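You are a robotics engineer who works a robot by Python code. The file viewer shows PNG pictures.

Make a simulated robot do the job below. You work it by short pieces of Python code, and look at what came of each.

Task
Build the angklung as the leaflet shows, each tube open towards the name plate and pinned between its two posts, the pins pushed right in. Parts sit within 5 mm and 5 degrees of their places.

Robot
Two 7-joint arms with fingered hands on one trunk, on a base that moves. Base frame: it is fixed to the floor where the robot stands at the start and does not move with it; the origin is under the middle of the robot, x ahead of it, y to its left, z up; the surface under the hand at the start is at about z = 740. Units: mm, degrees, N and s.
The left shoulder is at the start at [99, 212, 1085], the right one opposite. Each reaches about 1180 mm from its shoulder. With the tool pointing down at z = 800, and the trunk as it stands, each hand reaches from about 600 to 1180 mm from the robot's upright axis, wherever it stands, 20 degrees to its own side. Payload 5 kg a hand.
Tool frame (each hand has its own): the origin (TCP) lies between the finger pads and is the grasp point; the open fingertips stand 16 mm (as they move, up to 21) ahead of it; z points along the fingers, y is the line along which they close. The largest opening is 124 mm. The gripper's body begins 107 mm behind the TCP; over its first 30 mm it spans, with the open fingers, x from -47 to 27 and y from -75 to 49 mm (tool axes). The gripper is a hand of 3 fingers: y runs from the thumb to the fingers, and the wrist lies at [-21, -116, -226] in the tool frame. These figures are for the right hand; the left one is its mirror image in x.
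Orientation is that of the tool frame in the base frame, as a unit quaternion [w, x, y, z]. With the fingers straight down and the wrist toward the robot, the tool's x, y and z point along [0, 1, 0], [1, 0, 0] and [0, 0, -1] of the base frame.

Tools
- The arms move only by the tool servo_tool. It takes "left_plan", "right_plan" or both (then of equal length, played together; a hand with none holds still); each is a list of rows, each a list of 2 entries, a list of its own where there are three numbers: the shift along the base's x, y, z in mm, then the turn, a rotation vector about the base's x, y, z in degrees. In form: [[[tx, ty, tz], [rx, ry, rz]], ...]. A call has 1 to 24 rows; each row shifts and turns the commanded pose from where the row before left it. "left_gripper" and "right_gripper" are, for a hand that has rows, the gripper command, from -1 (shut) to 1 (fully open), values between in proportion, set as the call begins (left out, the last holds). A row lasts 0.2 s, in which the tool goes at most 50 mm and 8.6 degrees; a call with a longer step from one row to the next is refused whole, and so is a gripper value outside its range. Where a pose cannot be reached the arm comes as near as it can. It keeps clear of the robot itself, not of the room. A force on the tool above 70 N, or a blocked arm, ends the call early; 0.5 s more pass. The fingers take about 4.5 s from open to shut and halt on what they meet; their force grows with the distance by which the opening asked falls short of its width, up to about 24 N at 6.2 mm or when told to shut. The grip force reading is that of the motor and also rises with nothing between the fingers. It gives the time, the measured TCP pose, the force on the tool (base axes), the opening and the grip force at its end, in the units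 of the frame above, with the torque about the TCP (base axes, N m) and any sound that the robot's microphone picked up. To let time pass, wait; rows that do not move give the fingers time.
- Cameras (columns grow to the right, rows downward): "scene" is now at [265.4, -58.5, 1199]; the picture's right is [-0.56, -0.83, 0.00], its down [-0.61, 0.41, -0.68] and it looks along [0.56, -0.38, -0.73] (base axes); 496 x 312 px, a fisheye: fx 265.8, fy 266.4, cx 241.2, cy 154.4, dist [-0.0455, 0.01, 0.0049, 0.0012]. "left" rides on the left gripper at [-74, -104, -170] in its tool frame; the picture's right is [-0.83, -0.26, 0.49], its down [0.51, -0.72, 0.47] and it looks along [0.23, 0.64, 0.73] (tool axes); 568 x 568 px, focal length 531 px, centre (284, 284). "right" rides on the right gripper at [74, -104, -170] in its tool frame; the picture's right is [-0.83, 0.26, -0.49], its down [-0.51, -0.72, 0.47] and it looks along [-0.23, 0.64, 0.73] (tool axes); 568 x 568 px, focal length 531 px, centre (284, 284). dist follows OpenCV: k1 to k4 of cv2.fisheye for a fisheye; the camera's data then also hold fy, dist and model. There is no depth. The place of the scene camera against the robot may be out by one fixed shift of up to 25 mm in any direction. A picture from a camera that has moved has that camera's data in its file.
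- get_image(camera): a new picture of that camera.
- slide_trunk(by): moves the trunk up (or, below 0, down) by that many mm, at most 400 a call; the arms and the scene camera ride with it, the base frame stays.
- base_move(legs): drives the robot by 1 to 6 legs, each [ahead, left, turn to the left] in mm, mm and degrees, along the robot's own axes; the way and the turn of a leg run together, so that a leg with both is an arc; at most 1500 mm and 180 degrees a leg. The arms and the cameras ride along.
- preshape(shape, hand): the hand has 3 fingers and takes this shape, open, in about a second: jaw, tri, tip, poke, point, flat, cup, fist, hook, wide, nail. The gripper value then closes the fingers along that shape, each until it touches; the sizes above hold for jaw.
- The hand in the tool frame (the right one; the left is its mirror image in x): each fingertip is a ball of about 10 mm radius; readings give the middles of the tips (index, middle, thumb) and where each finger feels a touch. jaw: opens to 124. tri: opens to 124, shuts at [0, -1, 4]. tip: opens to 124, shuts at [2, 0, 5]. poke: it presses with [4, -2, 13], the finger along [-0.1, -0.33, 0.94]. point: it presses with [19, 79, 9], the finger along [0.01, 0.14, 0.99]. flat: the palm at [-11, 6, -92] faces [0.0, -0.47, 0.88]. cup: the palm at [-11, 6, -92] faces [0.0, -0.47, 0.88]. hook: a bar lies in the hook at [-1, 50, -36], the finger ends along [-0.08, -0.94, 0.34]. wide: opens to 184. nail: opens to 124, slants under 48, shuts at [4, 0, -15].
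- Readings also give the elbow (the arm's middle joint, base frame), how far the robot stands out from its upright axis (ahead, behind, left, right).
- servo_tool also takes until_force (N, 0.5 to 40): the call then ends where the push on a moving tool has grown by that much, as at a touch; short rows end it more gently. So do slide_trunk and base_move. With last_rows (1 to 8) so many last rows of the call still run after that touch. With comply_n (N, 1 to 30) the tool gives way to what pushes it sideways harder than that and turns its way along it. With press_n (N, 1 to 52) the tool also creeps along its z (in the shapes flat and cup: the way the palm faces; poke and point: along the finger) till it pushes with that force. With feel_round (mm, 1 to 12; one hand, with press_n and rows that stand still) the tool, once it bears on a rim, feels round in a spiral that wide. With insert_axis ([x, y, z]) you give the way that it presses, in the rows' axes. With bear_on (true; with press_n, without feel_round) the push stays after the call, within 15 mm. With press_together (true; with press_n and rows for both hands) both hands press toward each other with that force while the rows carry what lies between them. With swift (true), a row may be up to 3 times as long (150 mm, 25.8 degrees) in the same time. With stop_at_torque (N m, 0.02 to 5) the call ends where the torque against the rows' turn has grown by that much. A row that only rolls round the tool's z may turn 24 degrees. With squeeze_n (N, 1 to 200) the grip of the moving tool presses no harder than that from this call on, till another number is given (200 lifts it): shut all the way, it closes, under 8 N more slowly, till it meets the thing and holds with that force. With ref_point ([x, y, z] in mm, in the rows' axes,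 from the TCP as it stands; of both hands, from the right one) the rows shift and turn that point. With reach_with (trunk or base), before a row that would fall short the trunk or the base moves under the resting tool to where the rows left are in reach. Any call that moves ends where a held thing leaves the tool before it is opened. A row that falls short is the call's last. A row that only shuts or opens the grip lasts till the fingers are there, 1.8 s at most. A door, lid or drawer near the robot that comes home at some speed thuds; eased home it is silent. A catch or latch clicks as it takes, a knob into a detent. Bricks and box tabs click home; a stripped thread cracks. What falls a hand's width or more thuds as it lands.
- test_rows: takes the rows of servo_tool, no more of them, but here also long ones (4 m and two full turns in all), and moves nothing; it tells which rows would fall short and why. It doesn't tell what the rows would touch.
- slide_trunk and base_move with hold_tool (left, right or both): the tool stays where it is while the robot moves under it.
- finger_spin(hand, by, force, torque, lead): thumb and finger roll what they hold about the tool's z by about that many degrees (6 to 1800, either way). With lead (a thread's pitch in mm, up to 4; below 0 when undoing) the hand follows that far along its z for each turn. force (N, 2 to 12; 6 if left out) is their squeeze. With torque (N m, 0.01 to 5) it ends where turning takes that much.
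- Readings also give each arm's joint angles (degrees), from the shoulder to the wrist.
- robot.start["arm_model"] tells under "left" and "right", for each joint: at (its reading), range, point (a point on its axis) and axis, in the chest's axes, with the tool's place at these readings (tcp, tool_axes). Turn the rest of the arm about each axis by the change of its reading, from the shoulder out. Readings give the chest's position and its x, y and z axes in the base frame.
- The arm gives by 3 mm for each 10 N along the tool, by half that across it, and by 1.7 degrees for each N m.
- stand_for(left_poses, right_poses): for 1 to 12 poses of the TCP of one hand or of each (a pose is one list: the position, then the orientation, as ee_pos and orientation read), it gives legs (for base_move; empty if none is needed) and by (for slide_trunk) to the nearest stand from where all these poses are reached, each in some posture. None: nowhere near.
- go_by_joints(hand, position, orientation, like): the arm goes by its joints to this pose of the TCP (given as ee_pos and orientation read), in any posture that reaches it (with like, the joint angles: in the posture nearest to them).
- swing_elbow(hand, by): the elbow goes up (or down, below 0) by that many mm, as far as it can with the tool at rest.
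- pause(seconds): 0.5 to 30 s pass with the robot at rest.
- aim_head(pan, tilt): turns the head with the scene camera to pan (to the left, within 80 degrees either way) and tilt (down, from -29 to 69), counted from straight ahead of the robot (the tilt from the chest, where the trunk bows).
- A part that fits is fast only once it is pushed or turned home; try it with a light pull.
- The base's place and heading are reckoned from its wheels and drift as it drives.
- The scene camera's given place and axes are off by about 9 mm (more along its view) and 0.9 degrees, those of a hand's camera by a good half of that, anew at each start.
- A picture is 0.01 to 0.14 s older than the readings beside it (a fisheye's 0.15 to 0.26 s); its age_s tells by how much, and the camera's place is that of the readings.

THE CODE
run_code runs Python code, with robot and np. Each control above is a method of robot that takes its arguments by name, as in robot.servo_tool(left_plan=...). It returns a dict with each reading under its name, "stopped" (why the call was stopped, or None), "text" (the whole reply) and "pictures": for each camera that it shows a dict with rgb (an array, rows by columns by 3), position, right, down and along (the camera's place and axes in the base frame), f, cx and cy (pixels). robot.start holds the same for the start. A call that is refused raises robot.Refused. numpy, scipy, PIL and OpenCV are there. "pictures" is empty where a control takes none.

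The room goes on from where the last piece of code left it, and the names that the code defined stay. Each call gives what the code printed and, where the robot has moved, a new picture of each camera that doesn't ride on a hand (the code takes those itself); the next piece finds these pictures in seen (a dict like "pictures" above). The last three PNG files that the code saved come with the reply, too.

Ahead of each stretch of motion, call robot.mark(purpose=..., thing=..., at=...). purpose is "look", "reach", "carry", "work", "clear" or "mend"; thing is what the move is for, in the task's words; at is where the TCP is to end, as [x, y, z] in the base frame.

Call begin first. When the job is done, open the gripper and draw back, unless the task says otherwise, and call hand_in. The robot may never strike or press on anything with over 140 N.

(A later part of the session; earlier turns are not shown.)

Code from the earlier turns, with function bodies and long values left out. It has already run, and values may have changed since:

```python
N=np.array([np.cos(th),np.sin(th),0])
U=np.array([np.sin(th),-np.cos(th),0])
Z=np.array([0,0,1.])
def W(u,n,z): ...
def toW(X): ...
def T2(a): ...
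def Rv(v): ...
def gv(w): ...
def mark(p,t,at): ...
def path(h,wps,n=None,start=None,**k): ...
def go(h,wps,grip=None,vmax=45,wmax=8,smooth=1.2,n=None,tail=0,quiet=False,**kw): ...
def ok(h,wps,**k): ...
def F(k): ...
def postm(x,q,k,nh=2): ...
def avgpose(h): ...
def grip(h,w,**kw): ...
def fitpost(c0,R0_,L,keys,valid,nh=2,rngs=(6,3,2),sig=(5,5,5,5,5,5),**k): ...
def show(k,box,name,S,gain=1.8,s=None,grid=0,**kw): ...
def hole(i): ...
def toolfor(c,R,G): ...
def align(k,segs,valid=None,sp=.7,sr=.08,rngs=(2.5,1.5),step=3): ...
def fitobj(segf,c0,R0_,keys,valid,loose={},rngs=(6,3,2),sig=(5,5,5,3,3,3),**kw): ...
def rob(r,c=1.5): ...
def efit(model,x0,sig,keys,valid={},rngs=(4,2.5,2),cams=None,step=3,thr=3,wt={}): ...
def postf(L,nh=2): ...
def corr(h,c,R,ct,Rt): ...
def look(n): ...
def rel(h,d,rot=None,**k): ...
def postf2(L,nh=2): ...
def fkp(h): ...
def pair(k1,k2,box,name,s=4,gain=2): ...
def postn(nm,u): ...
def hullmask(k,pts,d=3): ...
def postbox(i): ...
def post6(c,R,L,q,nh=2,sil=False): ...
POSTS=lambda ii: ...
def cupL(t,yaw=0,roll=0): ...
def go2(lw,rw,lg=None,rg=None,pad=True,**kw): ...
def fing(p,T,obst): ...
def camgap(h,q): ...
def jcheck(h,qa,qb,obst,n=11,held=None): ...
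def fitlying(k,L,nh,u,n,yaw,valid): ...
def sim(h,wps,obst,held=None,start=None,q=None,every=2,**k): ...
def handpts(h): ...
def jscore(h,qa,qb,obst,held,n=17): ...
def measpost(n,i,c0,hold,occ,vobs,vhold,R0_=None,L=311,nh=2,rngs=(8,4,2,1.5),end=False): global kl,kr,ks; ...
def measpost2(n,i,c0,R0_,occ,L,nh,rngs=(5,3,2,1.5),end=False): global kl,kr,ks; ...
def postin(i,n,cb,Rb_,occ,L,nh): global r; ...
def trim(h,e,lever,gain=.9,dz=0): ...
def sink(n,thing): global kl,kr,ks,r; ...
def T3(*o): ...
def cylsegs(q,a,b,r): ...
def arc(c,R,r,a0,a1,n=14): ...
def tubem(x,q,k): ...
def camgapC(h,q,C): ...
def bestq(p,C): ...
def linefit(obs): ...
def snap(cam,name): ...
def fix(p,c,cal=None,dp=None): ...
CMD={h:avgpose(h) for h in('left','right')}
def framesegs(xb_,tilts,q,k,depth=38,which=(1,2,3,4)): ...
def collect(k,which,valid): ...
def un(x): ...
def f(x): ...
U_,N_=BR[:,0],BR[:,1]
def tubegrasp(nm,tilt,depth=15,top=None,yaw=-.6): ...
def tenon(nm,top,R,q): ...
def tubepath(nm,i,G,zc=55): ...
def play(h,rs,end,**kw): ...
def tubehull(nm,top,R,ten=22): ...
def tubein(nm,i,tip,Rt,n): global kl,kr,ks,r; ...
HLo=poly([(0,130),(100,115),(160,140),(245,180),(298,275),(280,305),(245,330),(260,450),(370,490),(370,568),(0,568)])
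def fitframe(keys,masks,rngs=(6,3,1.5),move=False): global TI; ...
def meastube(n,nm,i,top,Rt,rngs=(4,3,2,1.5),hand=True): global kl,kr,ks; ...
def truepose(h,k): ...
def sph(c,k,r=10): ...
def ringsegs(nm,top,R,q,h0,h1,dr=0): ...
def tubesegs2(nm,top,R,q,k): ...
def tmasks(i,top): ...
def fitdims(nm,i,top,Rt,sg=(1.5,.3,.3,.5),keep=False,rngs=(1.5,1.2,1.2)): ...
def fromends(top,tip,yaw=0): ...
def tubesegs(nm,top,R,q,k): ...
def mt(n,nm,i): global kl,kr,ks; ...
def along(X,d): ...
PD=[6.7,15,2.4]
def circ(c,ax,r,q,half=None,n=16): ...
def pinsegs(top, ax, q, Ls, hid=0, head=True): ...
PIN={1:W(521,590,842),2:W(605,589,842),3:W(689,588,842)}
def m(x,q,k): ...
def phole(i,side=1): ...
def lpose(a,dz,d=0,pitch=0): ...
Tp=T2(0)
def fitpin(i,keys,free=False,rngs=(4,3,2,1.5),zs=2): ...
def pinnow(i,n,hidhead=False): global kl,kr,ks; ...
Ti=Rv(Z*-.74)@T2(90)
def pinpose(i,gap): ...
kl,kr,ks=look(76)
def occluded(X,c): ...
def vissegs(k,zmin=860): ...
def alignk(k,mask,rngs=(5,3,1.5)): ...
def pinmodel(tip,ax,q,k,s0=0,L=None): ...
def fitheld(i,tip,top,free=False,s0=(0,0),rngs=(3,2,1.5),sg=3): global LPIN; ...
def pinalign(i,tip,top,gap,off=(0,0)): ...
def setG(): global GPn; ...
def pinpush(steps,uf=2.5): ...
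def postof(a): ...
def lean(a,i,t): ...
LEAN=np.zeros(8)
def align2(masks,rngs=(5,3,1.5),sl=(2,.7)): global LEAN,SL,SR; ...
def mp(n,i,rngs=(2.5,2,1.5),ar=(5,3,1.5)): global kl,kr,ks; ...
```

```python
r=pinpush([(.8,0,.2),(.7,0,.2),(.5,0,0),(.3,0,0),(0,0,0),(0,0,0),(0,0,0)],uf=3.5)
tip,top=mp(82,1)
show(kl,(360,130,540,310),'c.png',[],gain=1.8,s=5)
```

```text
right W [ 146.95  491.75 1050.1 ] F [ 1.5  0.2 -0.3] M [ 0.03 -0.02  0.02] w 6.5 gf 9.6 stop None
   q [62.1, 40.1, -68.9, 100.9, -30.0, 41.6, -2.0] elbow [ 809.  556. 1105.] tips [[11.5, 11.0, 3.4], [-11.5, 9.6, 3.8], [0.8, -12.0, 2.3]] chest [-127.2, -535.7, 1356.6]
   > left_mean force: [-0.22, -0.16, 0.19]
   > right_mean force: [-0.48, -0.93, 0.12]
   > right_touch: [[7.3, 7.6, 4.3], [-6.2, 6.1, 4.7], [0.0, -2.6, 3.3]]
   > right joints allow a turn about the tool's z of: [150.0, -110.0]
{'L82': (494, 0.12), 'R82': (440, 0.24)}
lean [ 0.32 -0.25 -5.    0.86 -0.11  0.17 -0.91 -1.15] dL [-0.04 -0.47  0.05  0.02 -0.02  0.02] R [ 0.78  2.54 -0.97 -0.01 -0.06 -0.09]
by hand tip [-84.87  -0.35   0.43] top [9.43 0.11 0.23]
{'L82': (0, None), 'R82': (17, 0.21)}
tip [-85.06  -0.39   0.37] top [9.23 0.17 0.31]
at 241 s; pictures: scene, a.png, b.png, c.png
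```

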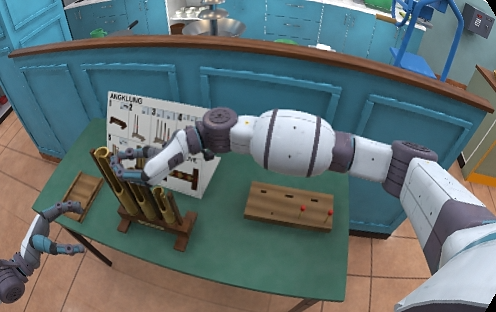

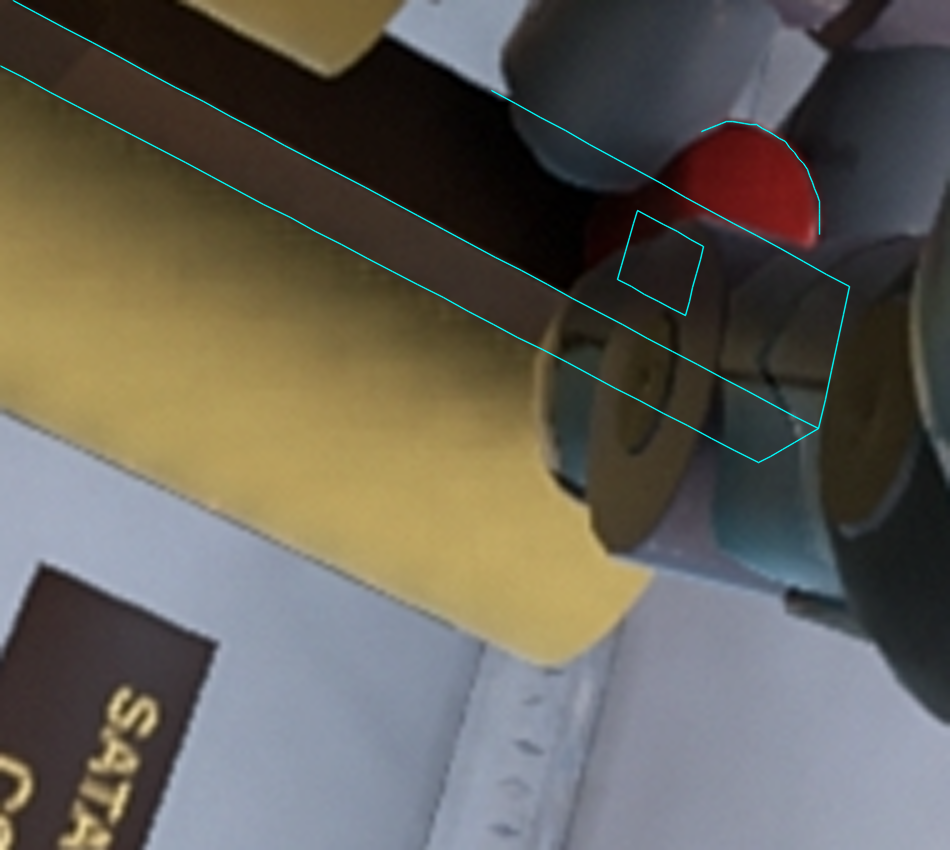

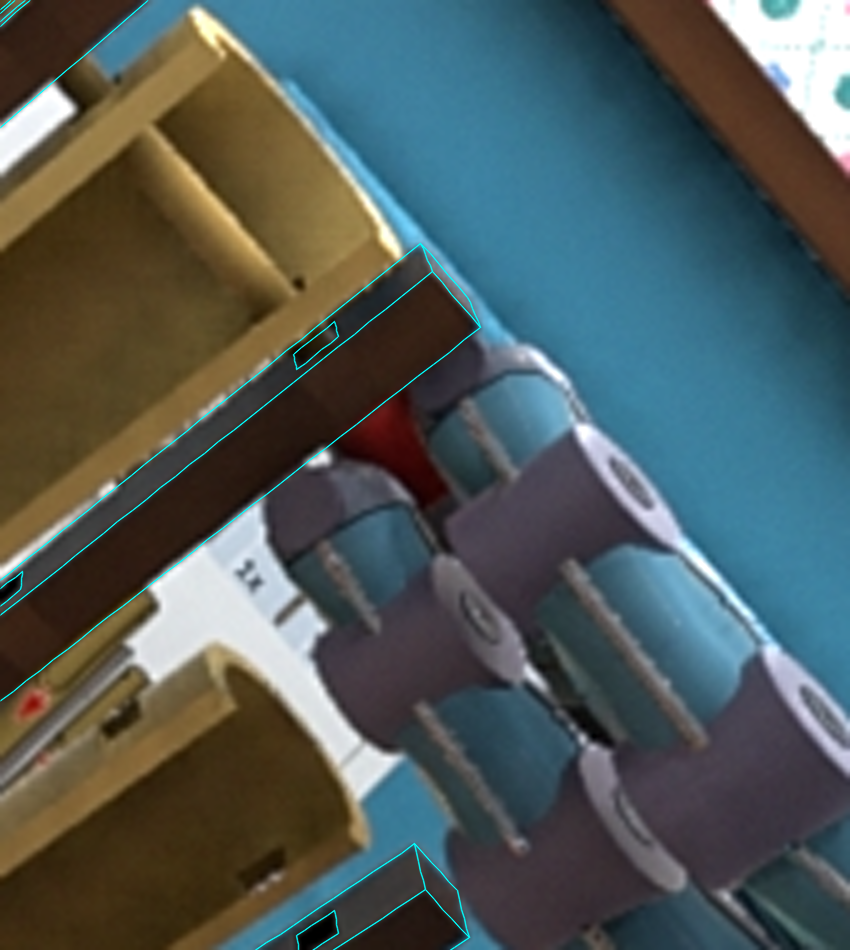

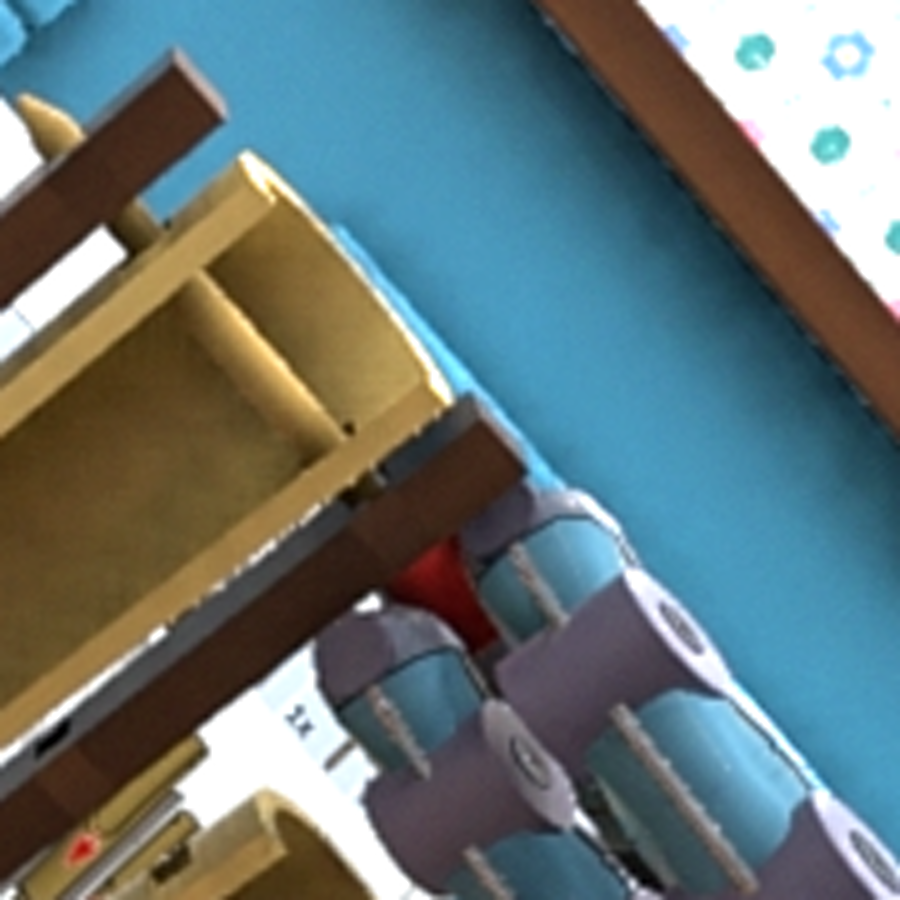

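```python
r=pinpush([(-.8,0,0),(-1.2,0,0),(-1.2,0,0),(-.8,0,0),(0,0,0),(0,0,0),(0,0,0)],uf=4)
LEAN[:]=0
tip,top=mp(83,1)
show(kl,(360,130,540,310),'c.png',[],gain=1.8,s=5)
```

```text
right W [ 149.21  491.47 1049.5 ] F [ 0.5 -0.4  2.3] M [-0.01  0.02  0.03] w 6.5 gf 10.3 stop None
   q [61.9, 40.5, -68.8, 101.2, -29.9, 41.8, -2.2] elbow [ 811.  551. 1103.] tips [[11.5, 11.0, 3.4], [-11.5, 9.6, 3.8], [0.8, -12.0, 2.3]] chest [-127.3, -535.6, 1356.6]
   > left_mean force: [-0.44, 0.03, -0.33]
   > right_mean force: [-0.12, 0.16, 1.13]
   > right_touch: [[7.7, 7.1, 4.1], [-5.6, 6.2, 4.7], [-0.1, -3.9, 3.4]]
   > right joints allow a turn about the tool's z of: [150.0, -110.0]
{'L83': (491, 0.14), 'R83': (459, 0.23)}
lean [ 0.31 -0.1  -1.78  0.43 -0.17 -0.06 -0.79 -1.02] dL [-0.1  -0.52 -0.03  0.04 -0.01  0.02] R [ 0.74  1.89 -0.17  0.06  0.04 -0.06]
by hand tip [-81.36  -0.28   0.24] top [12.94  0.09 -0.06]
{'L83': (0, None), 'R83': (17, 0.21)}
tip [-81.58  -0.28   0.18] top [12.72  0.23  0.02]
at 243 s; pictures: scene, a.png, b.png, c.png
```

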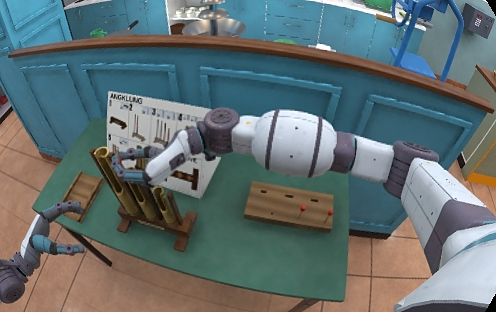

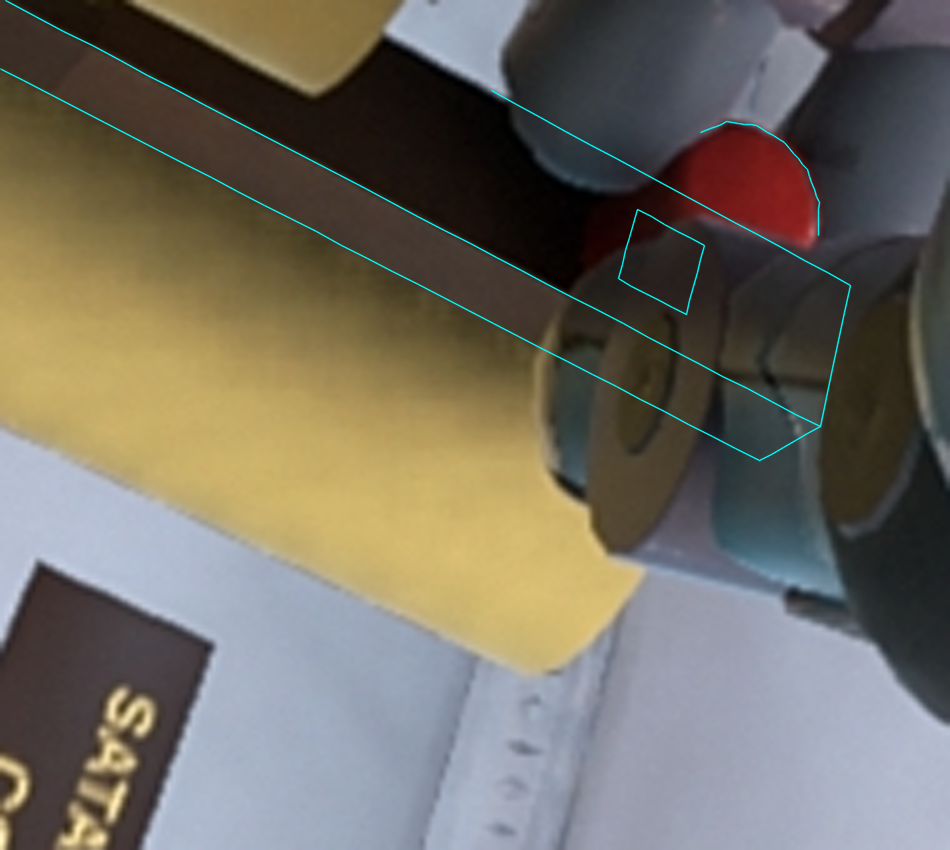

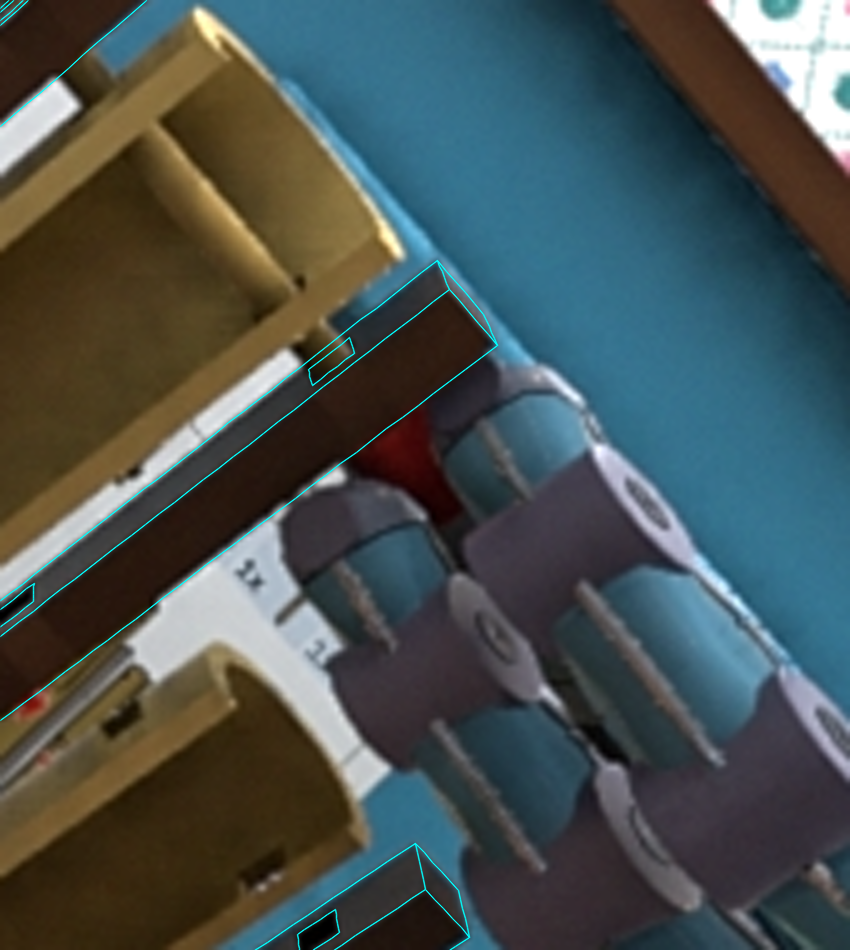

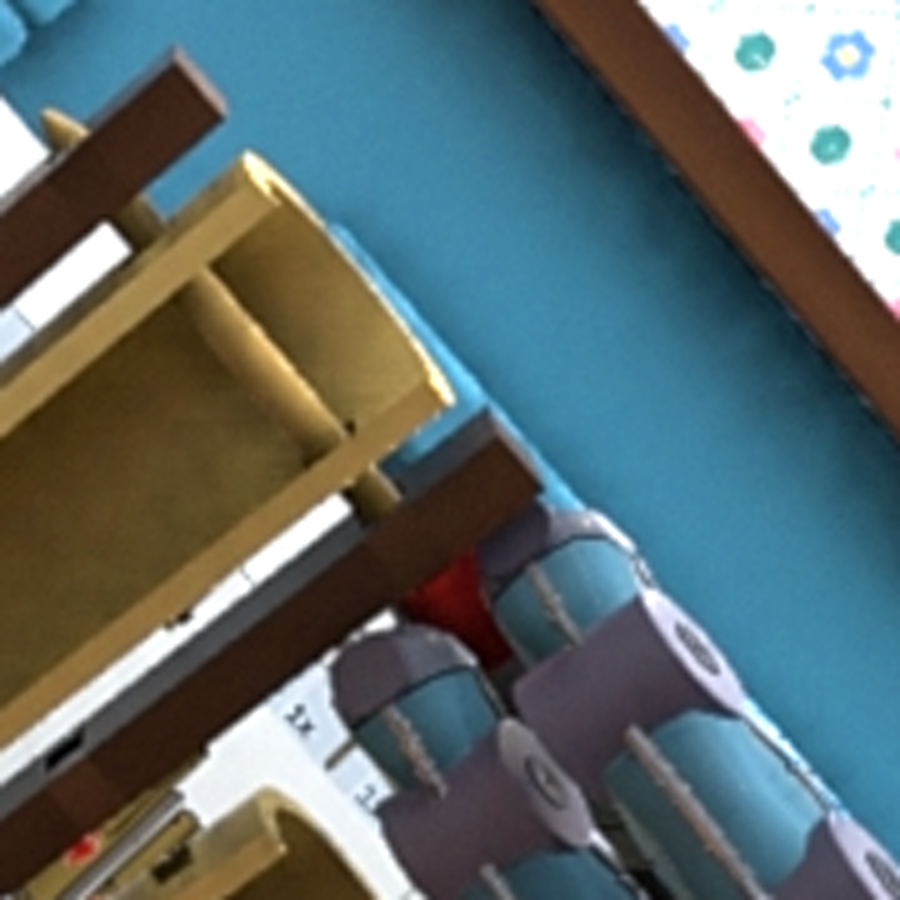

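```python
PD[1]=14.2
def topin(i):
    global r
    p,T=CMD['right']
    wps=[(p+U_*6,T),(p+U_*30+Z*2,T),(p+U_*90+Z*6,Rv(-N*8)@T),(PIN[i]+Z*75-U*25-N*8,T2(8)),(PIN[i]+Z*35+N*2,Tp)]
    if ok('right',wps):
        mark('clear',['','first','second','third'][i-1]+' pin',p+U_*90)
        grip('right',30)
        mark('reach',['','first','second','third'][i]+' pin',PIN[i])
        r=go('right',wps,vmax=36,smooth=.9,tail=1)
topin(2)
e=pinnow(2,84)
show(kl,(360,130,540,310),'c.png',[],gain=1.8,s=5)
```

```text
right W [ 149.19  491.56 1049.1 ] F [-0.2  0.1 -0.6] M [0.   0.   0.01] w 32.4 gf 0.0 stop None
   q [61.9, 40.5, -68.8, 101.2, -29.9, 41.8, -2.1] elbow [ 811.  551. 1103.] tips [[12.7, 24.5, 4.6], [-12.1, 24.5, 4.3], [-0.7, -25.6, 2.9]] chest [-127.2, -535.5, 1356.6]
   > left_mean force: [0.09, -0.16, 0.14]
   > right_mean force: [-0.04, -0.1, 0.78]
   > right joints allow a turn about the tool's z of: [150.0, -110.0]
right W [610.63 594.34 878.9 ] F [ 0.3  0.8 -0.5] M [ 0.02 -0.01 -0.01] w 32.4 gf 0.0 stop None
   q [87.2, 65.2, -100.5, 103.6, -67.5, 81.8, 63.1] elbow [ 966.  558. 1280.] tips [[12.7, 24.5, 4.6], [-12.1, 24.5, 4.3], [-0.7, -25.6, 2.9]] chest [-128.0, -536.4, 1355.9]
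   > right joints allow a turn about the tool's z of: [100.0, -240.0]
   by cam [612.2  594.1  877.95] err [ 4.7  -0.4   1.25] [-0.36 -0.07 -0.14]
{'R84': (125, 0.21)}
pin [609.64 591.99 841.8 ] in tool [-2.59  1.89 36.16]
at 248 s; pictures: scene, a.png, c.png
```

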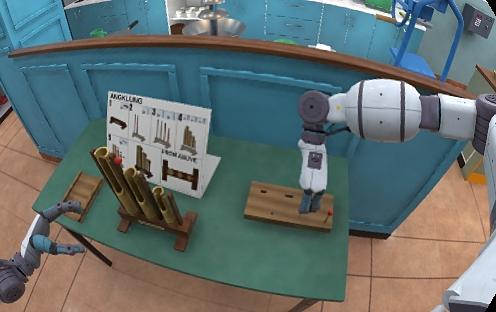

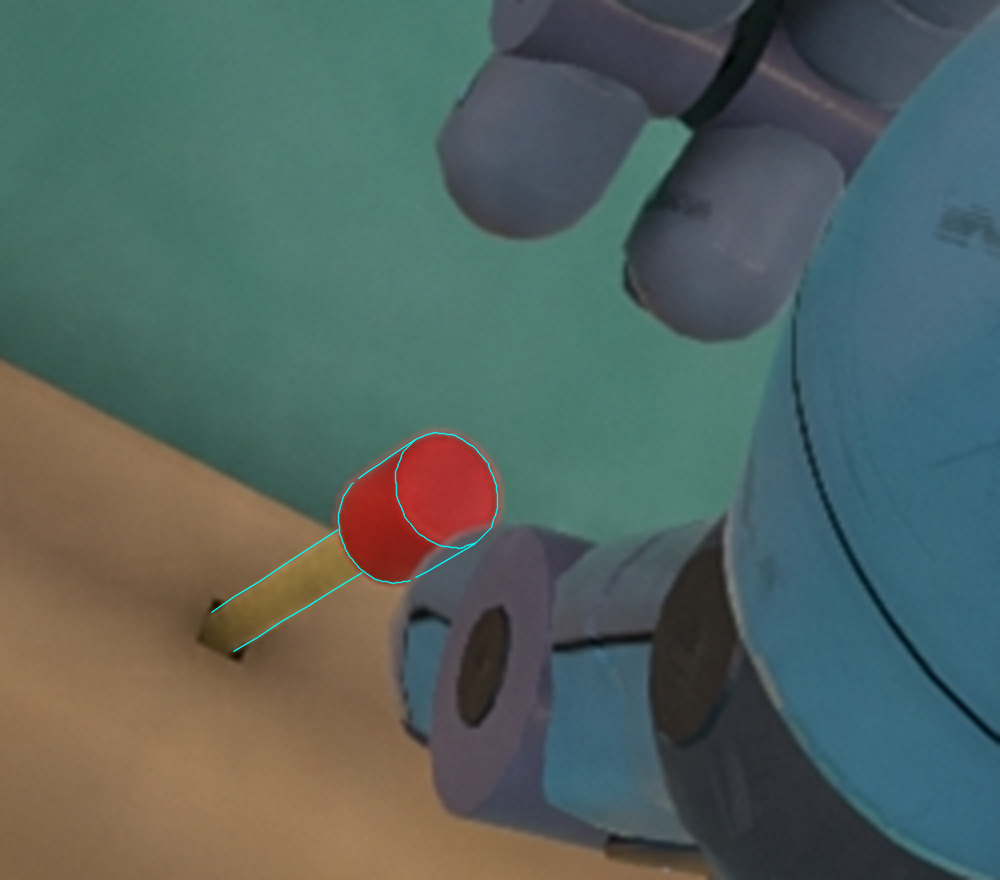

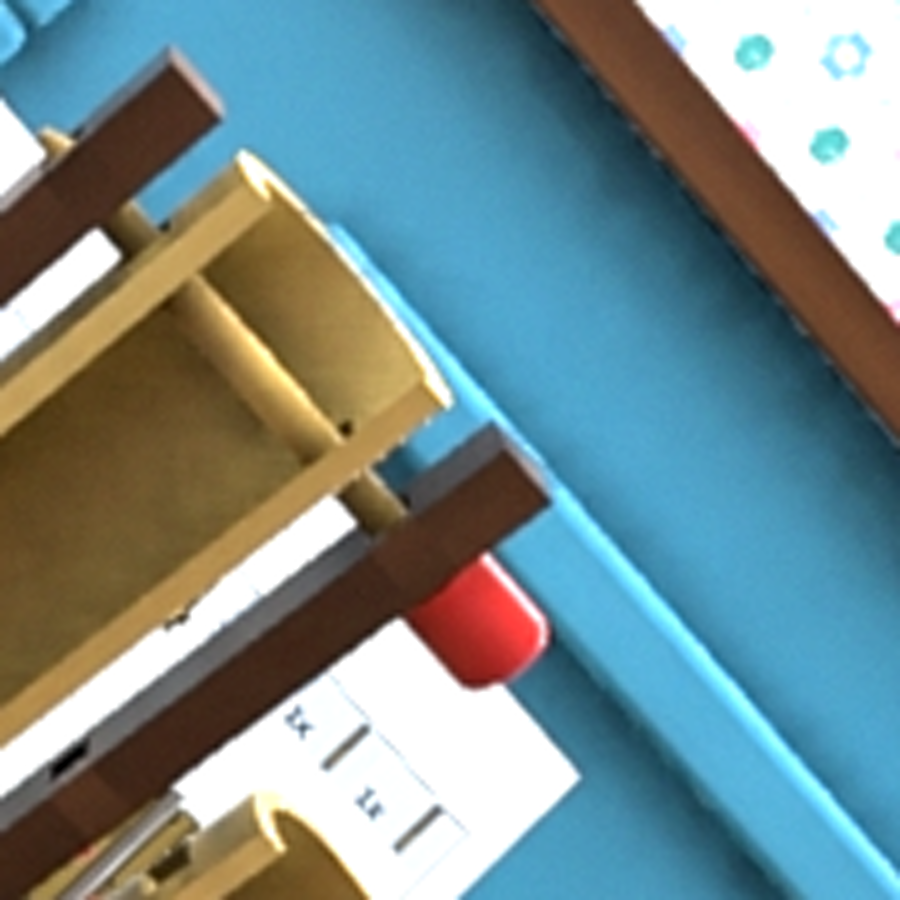

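```python
PIN[2]=W(609.3,592.1,841.8);GP=np.array([-.2,2.8,-1.5])
g=(PIN[2]-Tp@GP-U*1.0,Tp)
if ok('right',[g]):
    r=go('right',[g],vmax=12,smooth=.8,tail=1,until_force=5,grip=gv(24))
    e=pinnow(2,85)
```

```text
right W [610.2  592.96 840.1 ] F [ 0.3 -0.2 -0.3] M [-0.03 -0.04  0.  ] w 23.2 gf 0.1 stop None
   q [84.2, 63.5, -101.0, 101.0, -68.9, 79.4, 61.4] elbow [ 956.  562. 1265.] tips [[11.2, 22.0, 4.8], [-12.3, 22.4, 5.4], [0.5, -22.9, 4.4]] chest [-127.1, -536.3, 1357.2]
   > right joints allow a turn about the tool's z of: [90.0, -180.0]
   by cam [611.71 592.44 840.45] err [ 3.21 -2.46  0.15] [-0.28 -0.04 -0.07]
{'R85': (164, 0.18)}
pin [609.75 591.66 842.95] in tool [-1.95  0.79 -2.49]
at 250 s; pictures: scene, a.png
```

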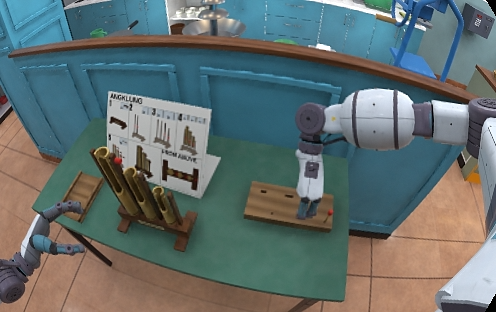

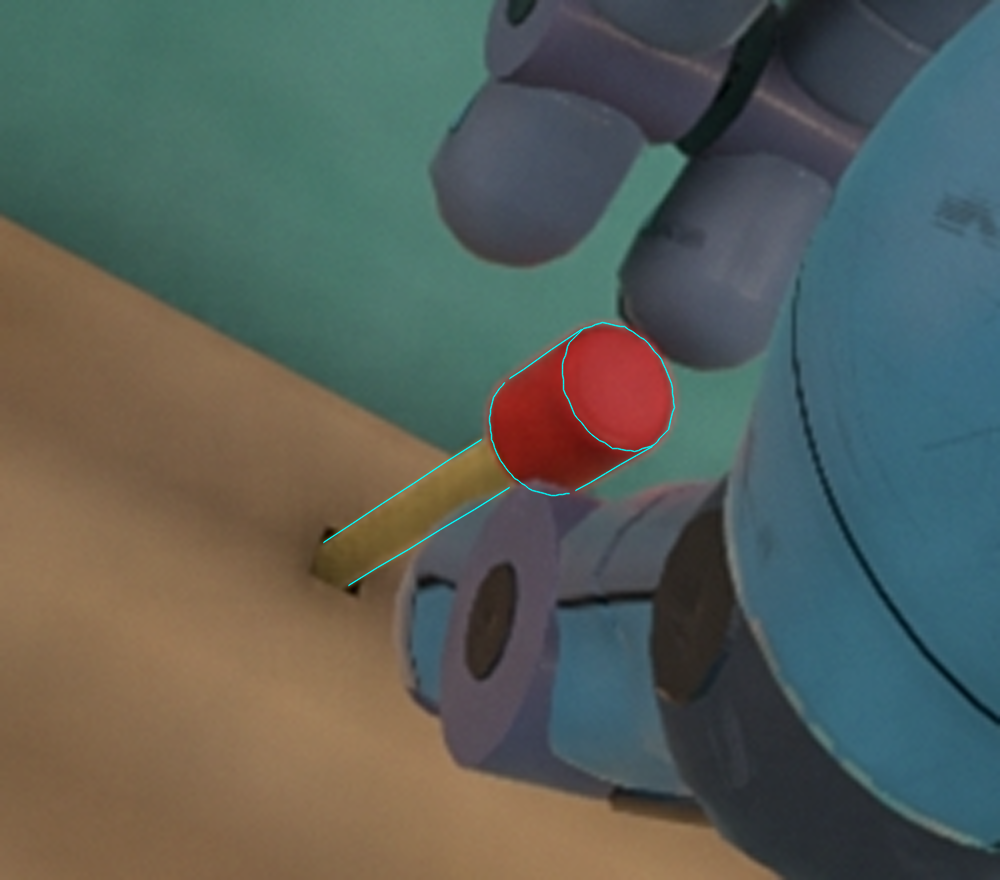

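```python
r=rel('right',-U*1.2+N*.9,grip=gv(14),vmax=1,smooth=0,tail=2)
e=pinnow(2,86)
```

```text
right W [609.07 594.72 841.2 ] F [ 0.2 -0.2 -0.2] M [-0.02  0.03  0.07] w 15.7 gf 2.8 stop None
   q [84.3, 63.3, -100.9, 100.7, -68.8, 79.5, 61.3] elbow [ 952.  561. 1263.] tips [[11.7, 14.3, 3.6], [-12.4, 13.9, 3.2], [0.8, -11.2, 1.2]] chest [-127.2, -536.2, 1357.3]
   > left_mean force: [0.17, -0.12, -0.09]
   > right_mean force: [-0.4, 0.0, -0.01]
   > right_touch: [[5.4, 9.8, 4.1], [-6.0, 8.7, 3.2], [0.3, -2.2, 0.4]]
   > right joints allow a turn about the tool's z of: [90.0, -180.0]
   by cam [610.5  594.81 840.16] err [ 3.2  -0.99 -0.14] [-0.3  -0.13 -0.03]
{'R86': (162, 0.41)}
pin [610.75 590.85 842.44] in tool [ 0.25  3.97 -2.26]
at 251 s; pictures: scene, a.png
```

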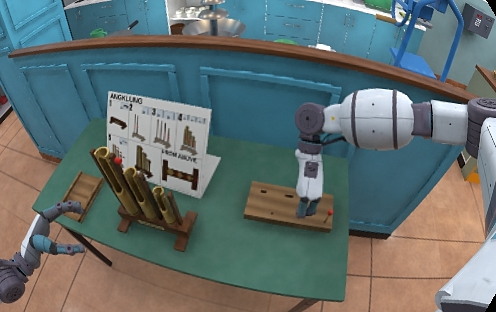

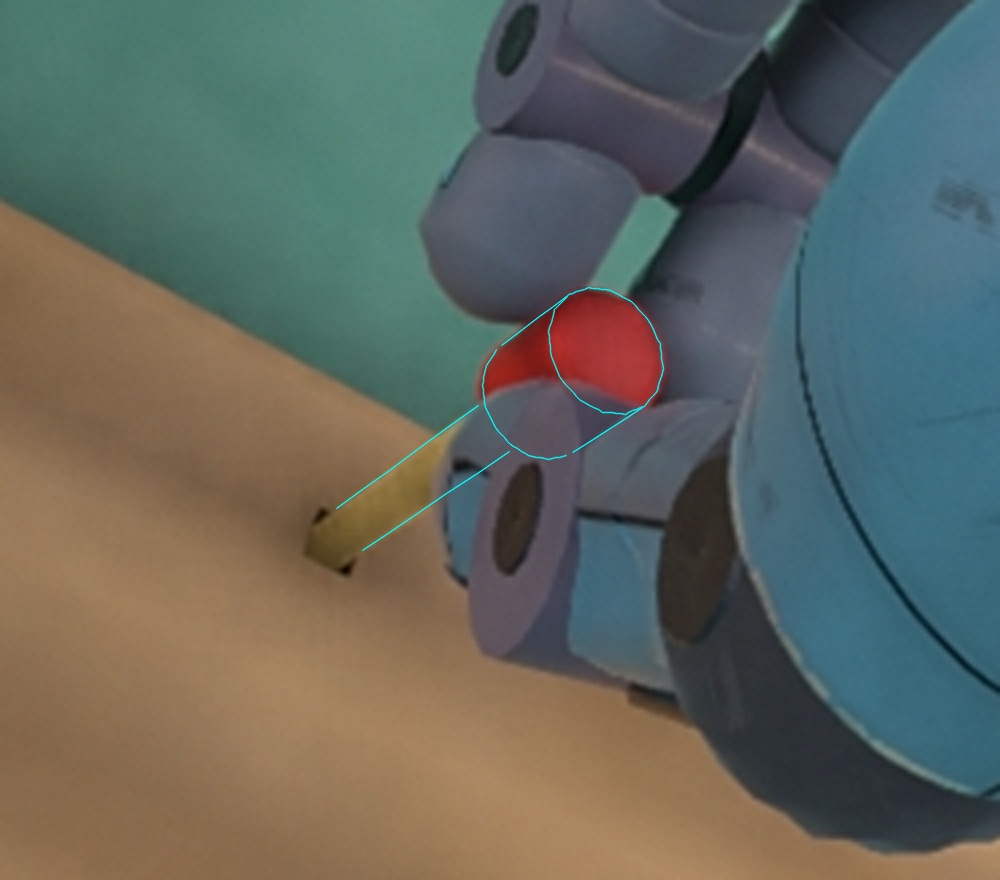

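```python
GP0=(GPn[0].copy(),GPn[1].copy())
def pinpose(i,gap):
    ax=Ti@(GP0[1]-GP0[0]);ax/=np.linalg.norm(ax);T=Rv(np.degrees(np.cross(ax,U_)))@Ti
    return phole(i)+U_*gap-T@GP0[0],T
def carrypin(i,mid):
    global r
    r=grip('right',0,squeeze_n=10)
    p0,T0=CMD['right']
    wps=[(p0+Z*65-U*5,Rv(N*4)@T0),(mid,T2(65)),pinpose(i,95),pinpose(i,22)]
    ps=path('right',wps);print([toW(p+T[:,2]*95).round() for p,T in ps[::2]])
    if ok('right',wps):
        mark('carry',['','first','second','third'][i]+' pin',pinpose(i,2)[0])
        r=go('right',[(p0+Z*36,T0)],vmax=8,smooth=.5,until_force=8)
        if not r['stopped'] and 'right_touch' in r['text']:
            r=go('right',wps,vmax=30,wmax=7,tail=1)
carrypin(2,W(490,535,985))
LEAN[:]=0
kl,kr,ks=look(87);alignk(kl,HLo&hullmask(kl,[phole(2)+U_*a+N_*b+Z*c for a in(10,150) for b in(-30,30) for c in(-28,28)],3));QL=F(kl)
tip,top=mp(None,2,rngs=(6,4,2.5,1.5))
```

```text
right W [609.09 594.62 841.2 ] F [-0.6 -0.4 -0.7] M [-0.03  0.03 -0.01] w 10.7 gf 9.9 stop None
   q [84.3, 63.3, -100.9, 100.7, -68.8, 79.5, 61.3] elbow [ 952.  561. 1263.] tips [[11.6, 12.9, 4.3], [-13.0, 12.8, 4.0], [1.5, -10.2, 1.7]] chest [-127.2, -536.2, 1357.3]
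   > left_mean force: [0.14, 0.05, -0.15]
   > right_mean force: [-0.27, 0.34, 0.33]
   > right_touch: [[5.0, 9.6, 4.0], [-5.9, 8.0, 3.6], [0.3, -2.2, 2.3]]
   > right joints allow a turn about the tool's z of: [90.0, -180.0]
[array([607., 596., 745.]), array([593., 595., 805.]), array([541., 580., 836.]), array([489., 564., 870.]), array([440., 548., 909.]), array([391., 530., 949.]), array([321., 499., 981.]), array([242., 487., 993.])]
right W [608.04 595.05 877.4 ] F [-0.1 -0.8  0. ] M [-0.02 -0.01  0.03] w 8.7 gf 10.1 stop None
   q [86.3, 65.0, -99.4, 103.4, -67.9, 82.1, 63.3] elbow [ 966.  560. 1274.] tips [[12.9, 12.6, 5.1], [-12.2, 12.8, 4.4], [1.5, -10.2, 1.7]] chest [-127.3, -536.3, 1357.3]
   > right_touch: [[6.2, 7.4, 4.2], [-6.0, 8.2, 4.2], [0.4, -2.3, 2.0]]
   > right joints allow a turn about the tool's z of: [100.0, -240.0]
   by cam [608.5  594.76 877.07] err [ 1.2  -1.04  0.77] [-0.17 -0.04 -0.08]
right W [320.46 489.6  996.7 ] F [ 0.2  0.4 -0.4] M [ 0.03 -0.    0.02] w 9.0 gf 10.0 stop None
   q [63.8, 59.6, -83.4, 109.0, -10.9, 46.9, -25.4] elbow [ 949.  537. 1179.] tips [[12.0, 12.1, 3.8], [-12.7, 12.0, 3.7], [1.5, -10.2, 1.7]] chest [-127.4, -536.6, 1357.5]
   > right_touch: [[6.1, 8.0, 3.8], [-5.9, 8.6, 4.2], [1.0, -1.5, 2.2]]
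   > right joints allow a turn about the tool's z of: [220.0, -60.0]
   by cam [321.16 489.32 996.3 ] err [3.1  0.43 1.98] [ 0.1  -0.35  0.36]
{'L87': (741, 0.2)}
L87 [ 0.02  3.05 -0.53  0.01  0.1  -0.13]
{'L87': (604, 0.13), 'R87': (347, 0.12)}
lean [-0.2  -0.17  0.03  0.04 -0.34  0.    0.11  0.08] dL [ 0.02  0.13 -0.03 -0.01  0.01 -0.  ] R [ 1.23  4.31 -1.03  0.17  0.    0.01]
by hand tip [20.88 -0.18  1.24] top [115.18   0.44   1.54]
{'L87': (117, 0.22), 'R87': (80, 0.29)}
tip [20.58 -1.57  1.67] top [114.87  -0.26   2.17]
at 258 s; pictures: scene, a.png, b.png
```

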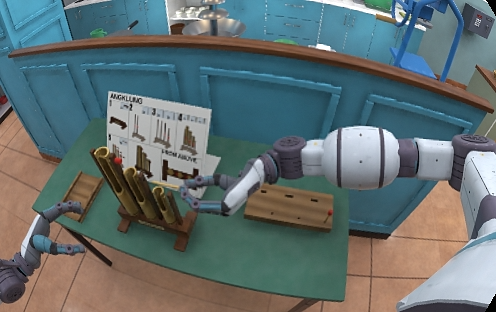

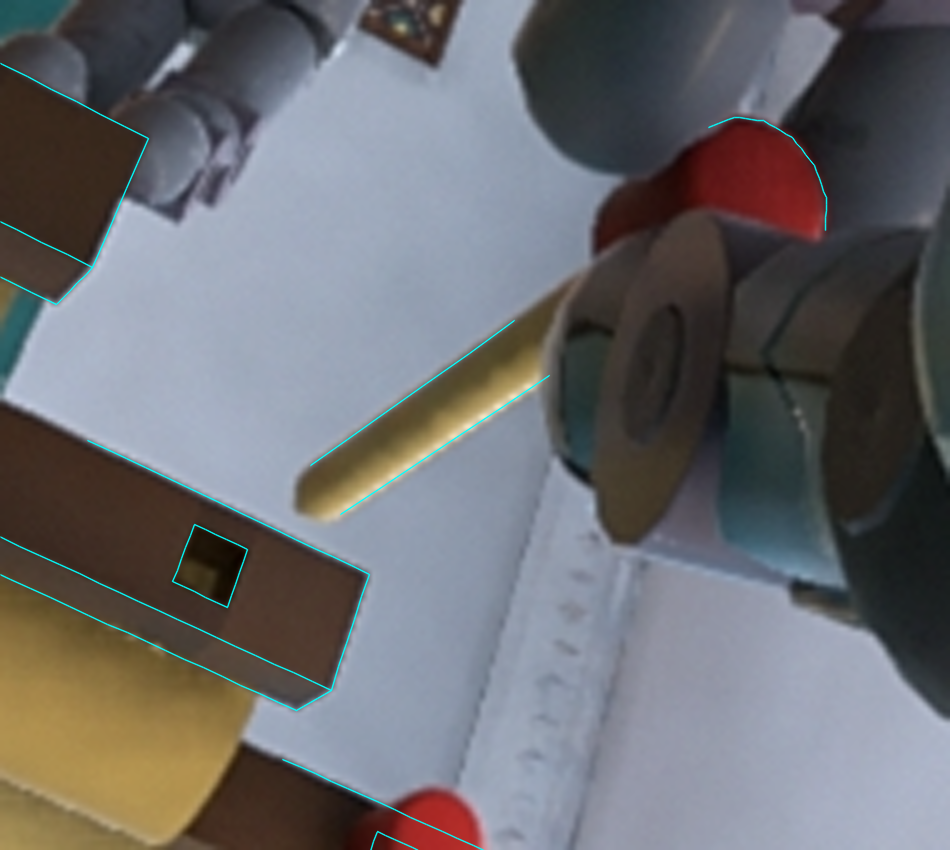

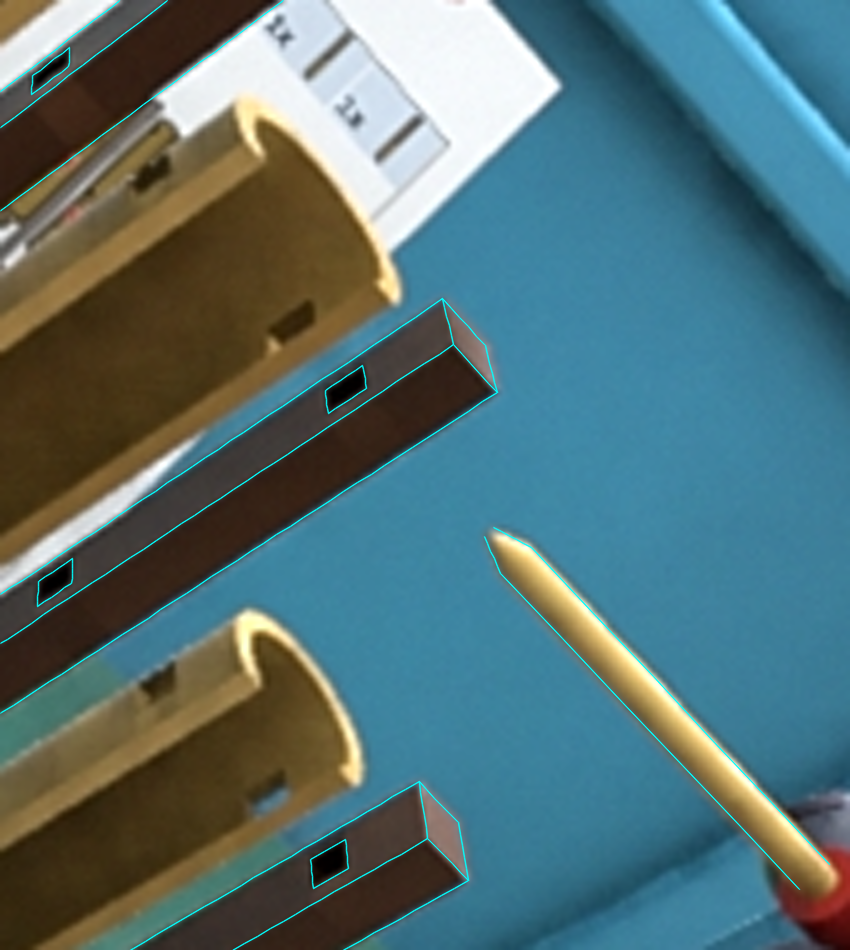

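```python
setG()
a=pinalign(2,tip,top,3.5,(-.2,.9))
if ok('right',[a]):
    r=go('right',[a],vmax=5,wmax=1,smooth=.6,tail=1,until_force=3.5)
tip,top=mp(88,2)
```

```text
right W [302.07 488.8  992.5 ] F [0.3 0.1 0.5] M [-0.01  0.04  0.01] w 9.0 gf 9.9 stop None
   q [63.2, 57.8, -82.8, 108.3, -10.6, 45.2, -25.9] elbow [ 936.  541. 1170.] tips [[12.0, 12.1, 3.8], [-12.7, 12.0, 3.7], [1.5, -10.2, 1.7]] chest [-127.3, -536.3, 1357.4]
   > right_touch: [[6.3, 8.0, 4.3], [-6.1, 7.8, 4.7], [1.1, -2.2, 2.0]]
   > right joints allow a turn about the tool's z of: [220.0, -60.0]
   by cam [304.01 487.84 993.08] err [ 2.97 -1.31  0.03] [0.03 0.   0.22]
{'L88': (601, 0.13), 'R88': (353, 0.12)}
lean [-0.19 -0.34  0.01 -0.07 -0.36 -0.06  0.02 -0.  ] dL [ 0.02  0.2  -0.04  0.01  0.    0.01] R [ 1.74  4.14 -0.89  0.08  0.08 -0.02]
by hand tip [ 3.18 -0.97 -0.73] top [97.48 -1.26 -1.13]
{'L88': (112, 0.22), 'R88': (80, 0.23)}
tip [ 3.5  -0.75 -0.88] top [97.79 -1.09 -1.32]
at 259 s; pictures: scene, a.png, b.png
```

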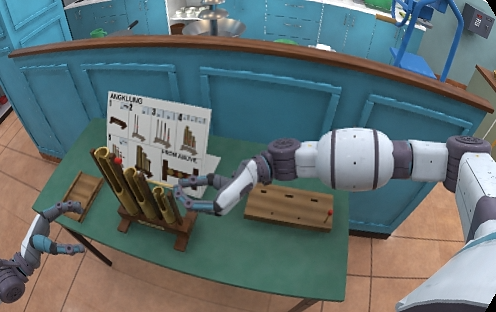

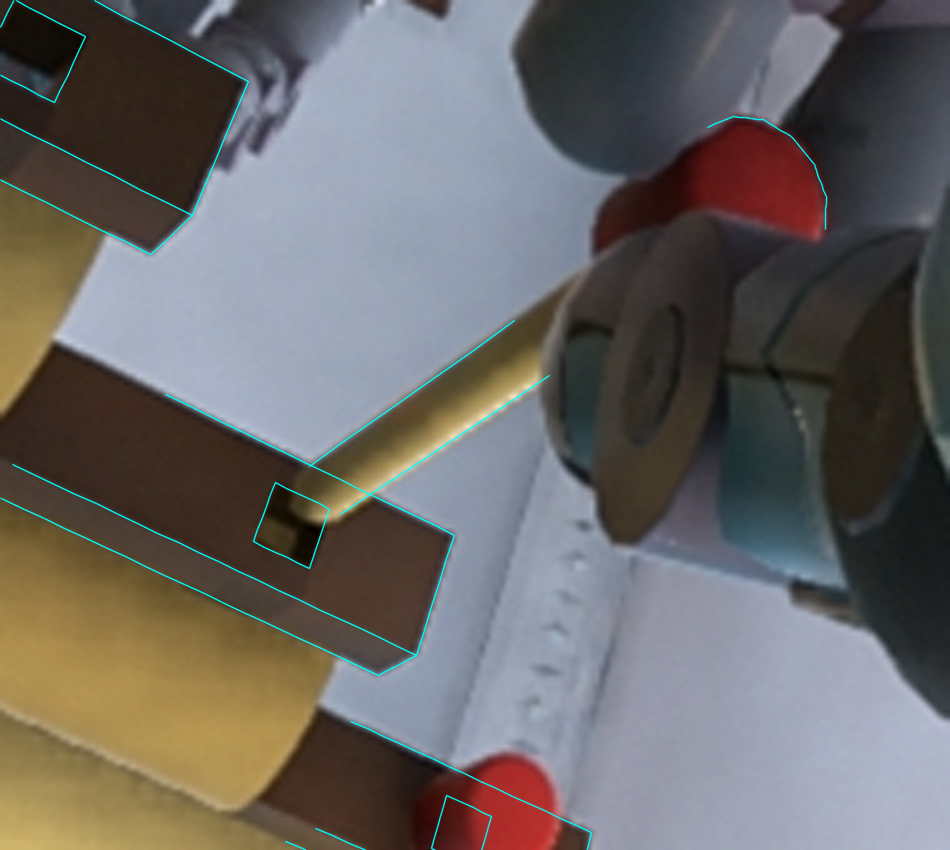

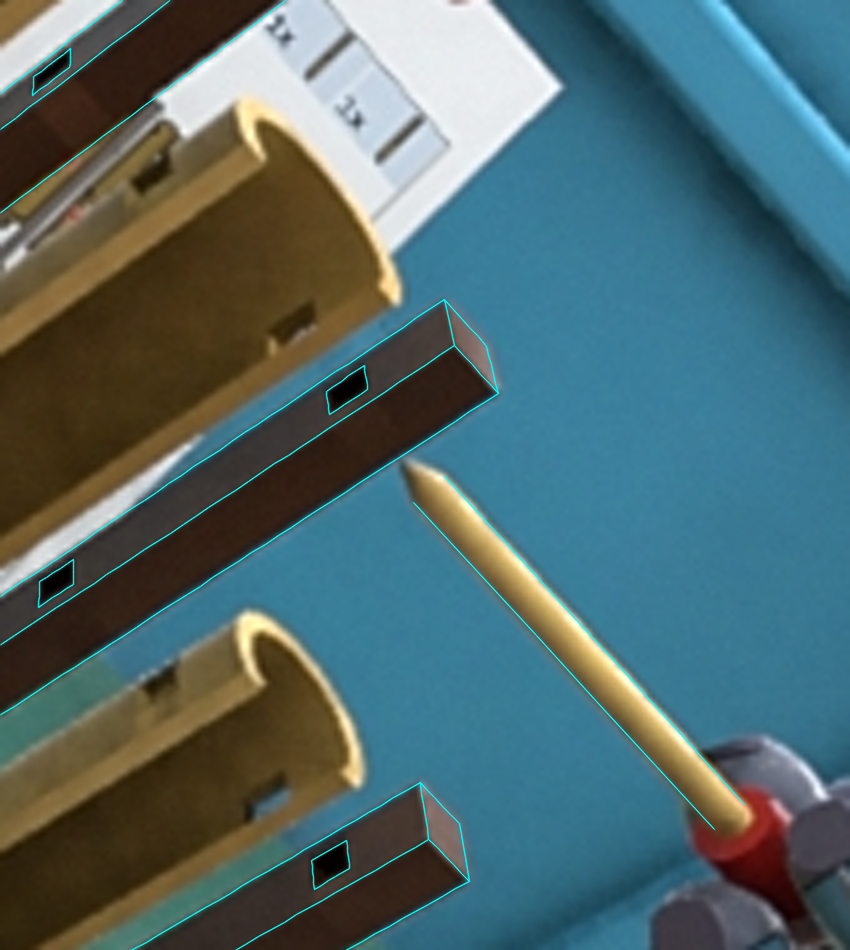

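```python
setG()
mark('work','second pin',phole(2)+U_*14)
r=pinpush([(.8,.35,.5),(1.2,.35,.4),(1.6,0,.1),(2,0,0),(2.5,0,0),(3,0,0)]+[(4,0,.02)]*8+[(3,0,0),(2,0,0),(0,0,0),(0,0,0)],uf=3.2)
tip,top=mp(89,2)
```

```text
right W [253.51 490.17 992.4 ] F [ 0.5 -0.2  0.2] M [-0.01 -0.   -0.01] w 9.0 gf 9.6 stop None
   q [64.7, 52.4, -82.8, 105.4, -11.8, 42.9, -23.5] elbow [ 896.  552. 1157.] tips [[12.0, 12.1, 3.8], [-12.7, 12.0, 3.7], [1.5, -10.2, 1.7]] chest [-127.3, -536.3, 1357.4]
   > left_mean force: [0.23, -0.21, -0.38]
   > right_mean force: [-0.35, 0.22, -0.03]
   > right_touch: [[5.7, 7.8, 3.3], [-6.5, 8.2, 3.9], [1.1, -1.9, 0.9]]
   > right joints allow a turn about the tool's z of: [220.0, -70.0]
{'L89': (537, 0.13), 'R89': (409, 0.17)}
lean [-0.16 -0.51  0.15  0.12 -3.16  0.2   0.3   0.57] dL [ 0.1   0.07 -0.13  0.01 -0.01  0.02] R [ 0.89  2.26  0.46  0.05  0.06 -0.07]
by hand tip [-44.57   0.06  -0.02] top [49.73 -0.19 -0.32]
{'L89': (50, 0.19), 'R89': (27, 0.24)}
tip [-44.68  -0.     0.14] top [49.62 -0.32 -0.28]
at 263 s; pictures: scene, a.png, b.png
```

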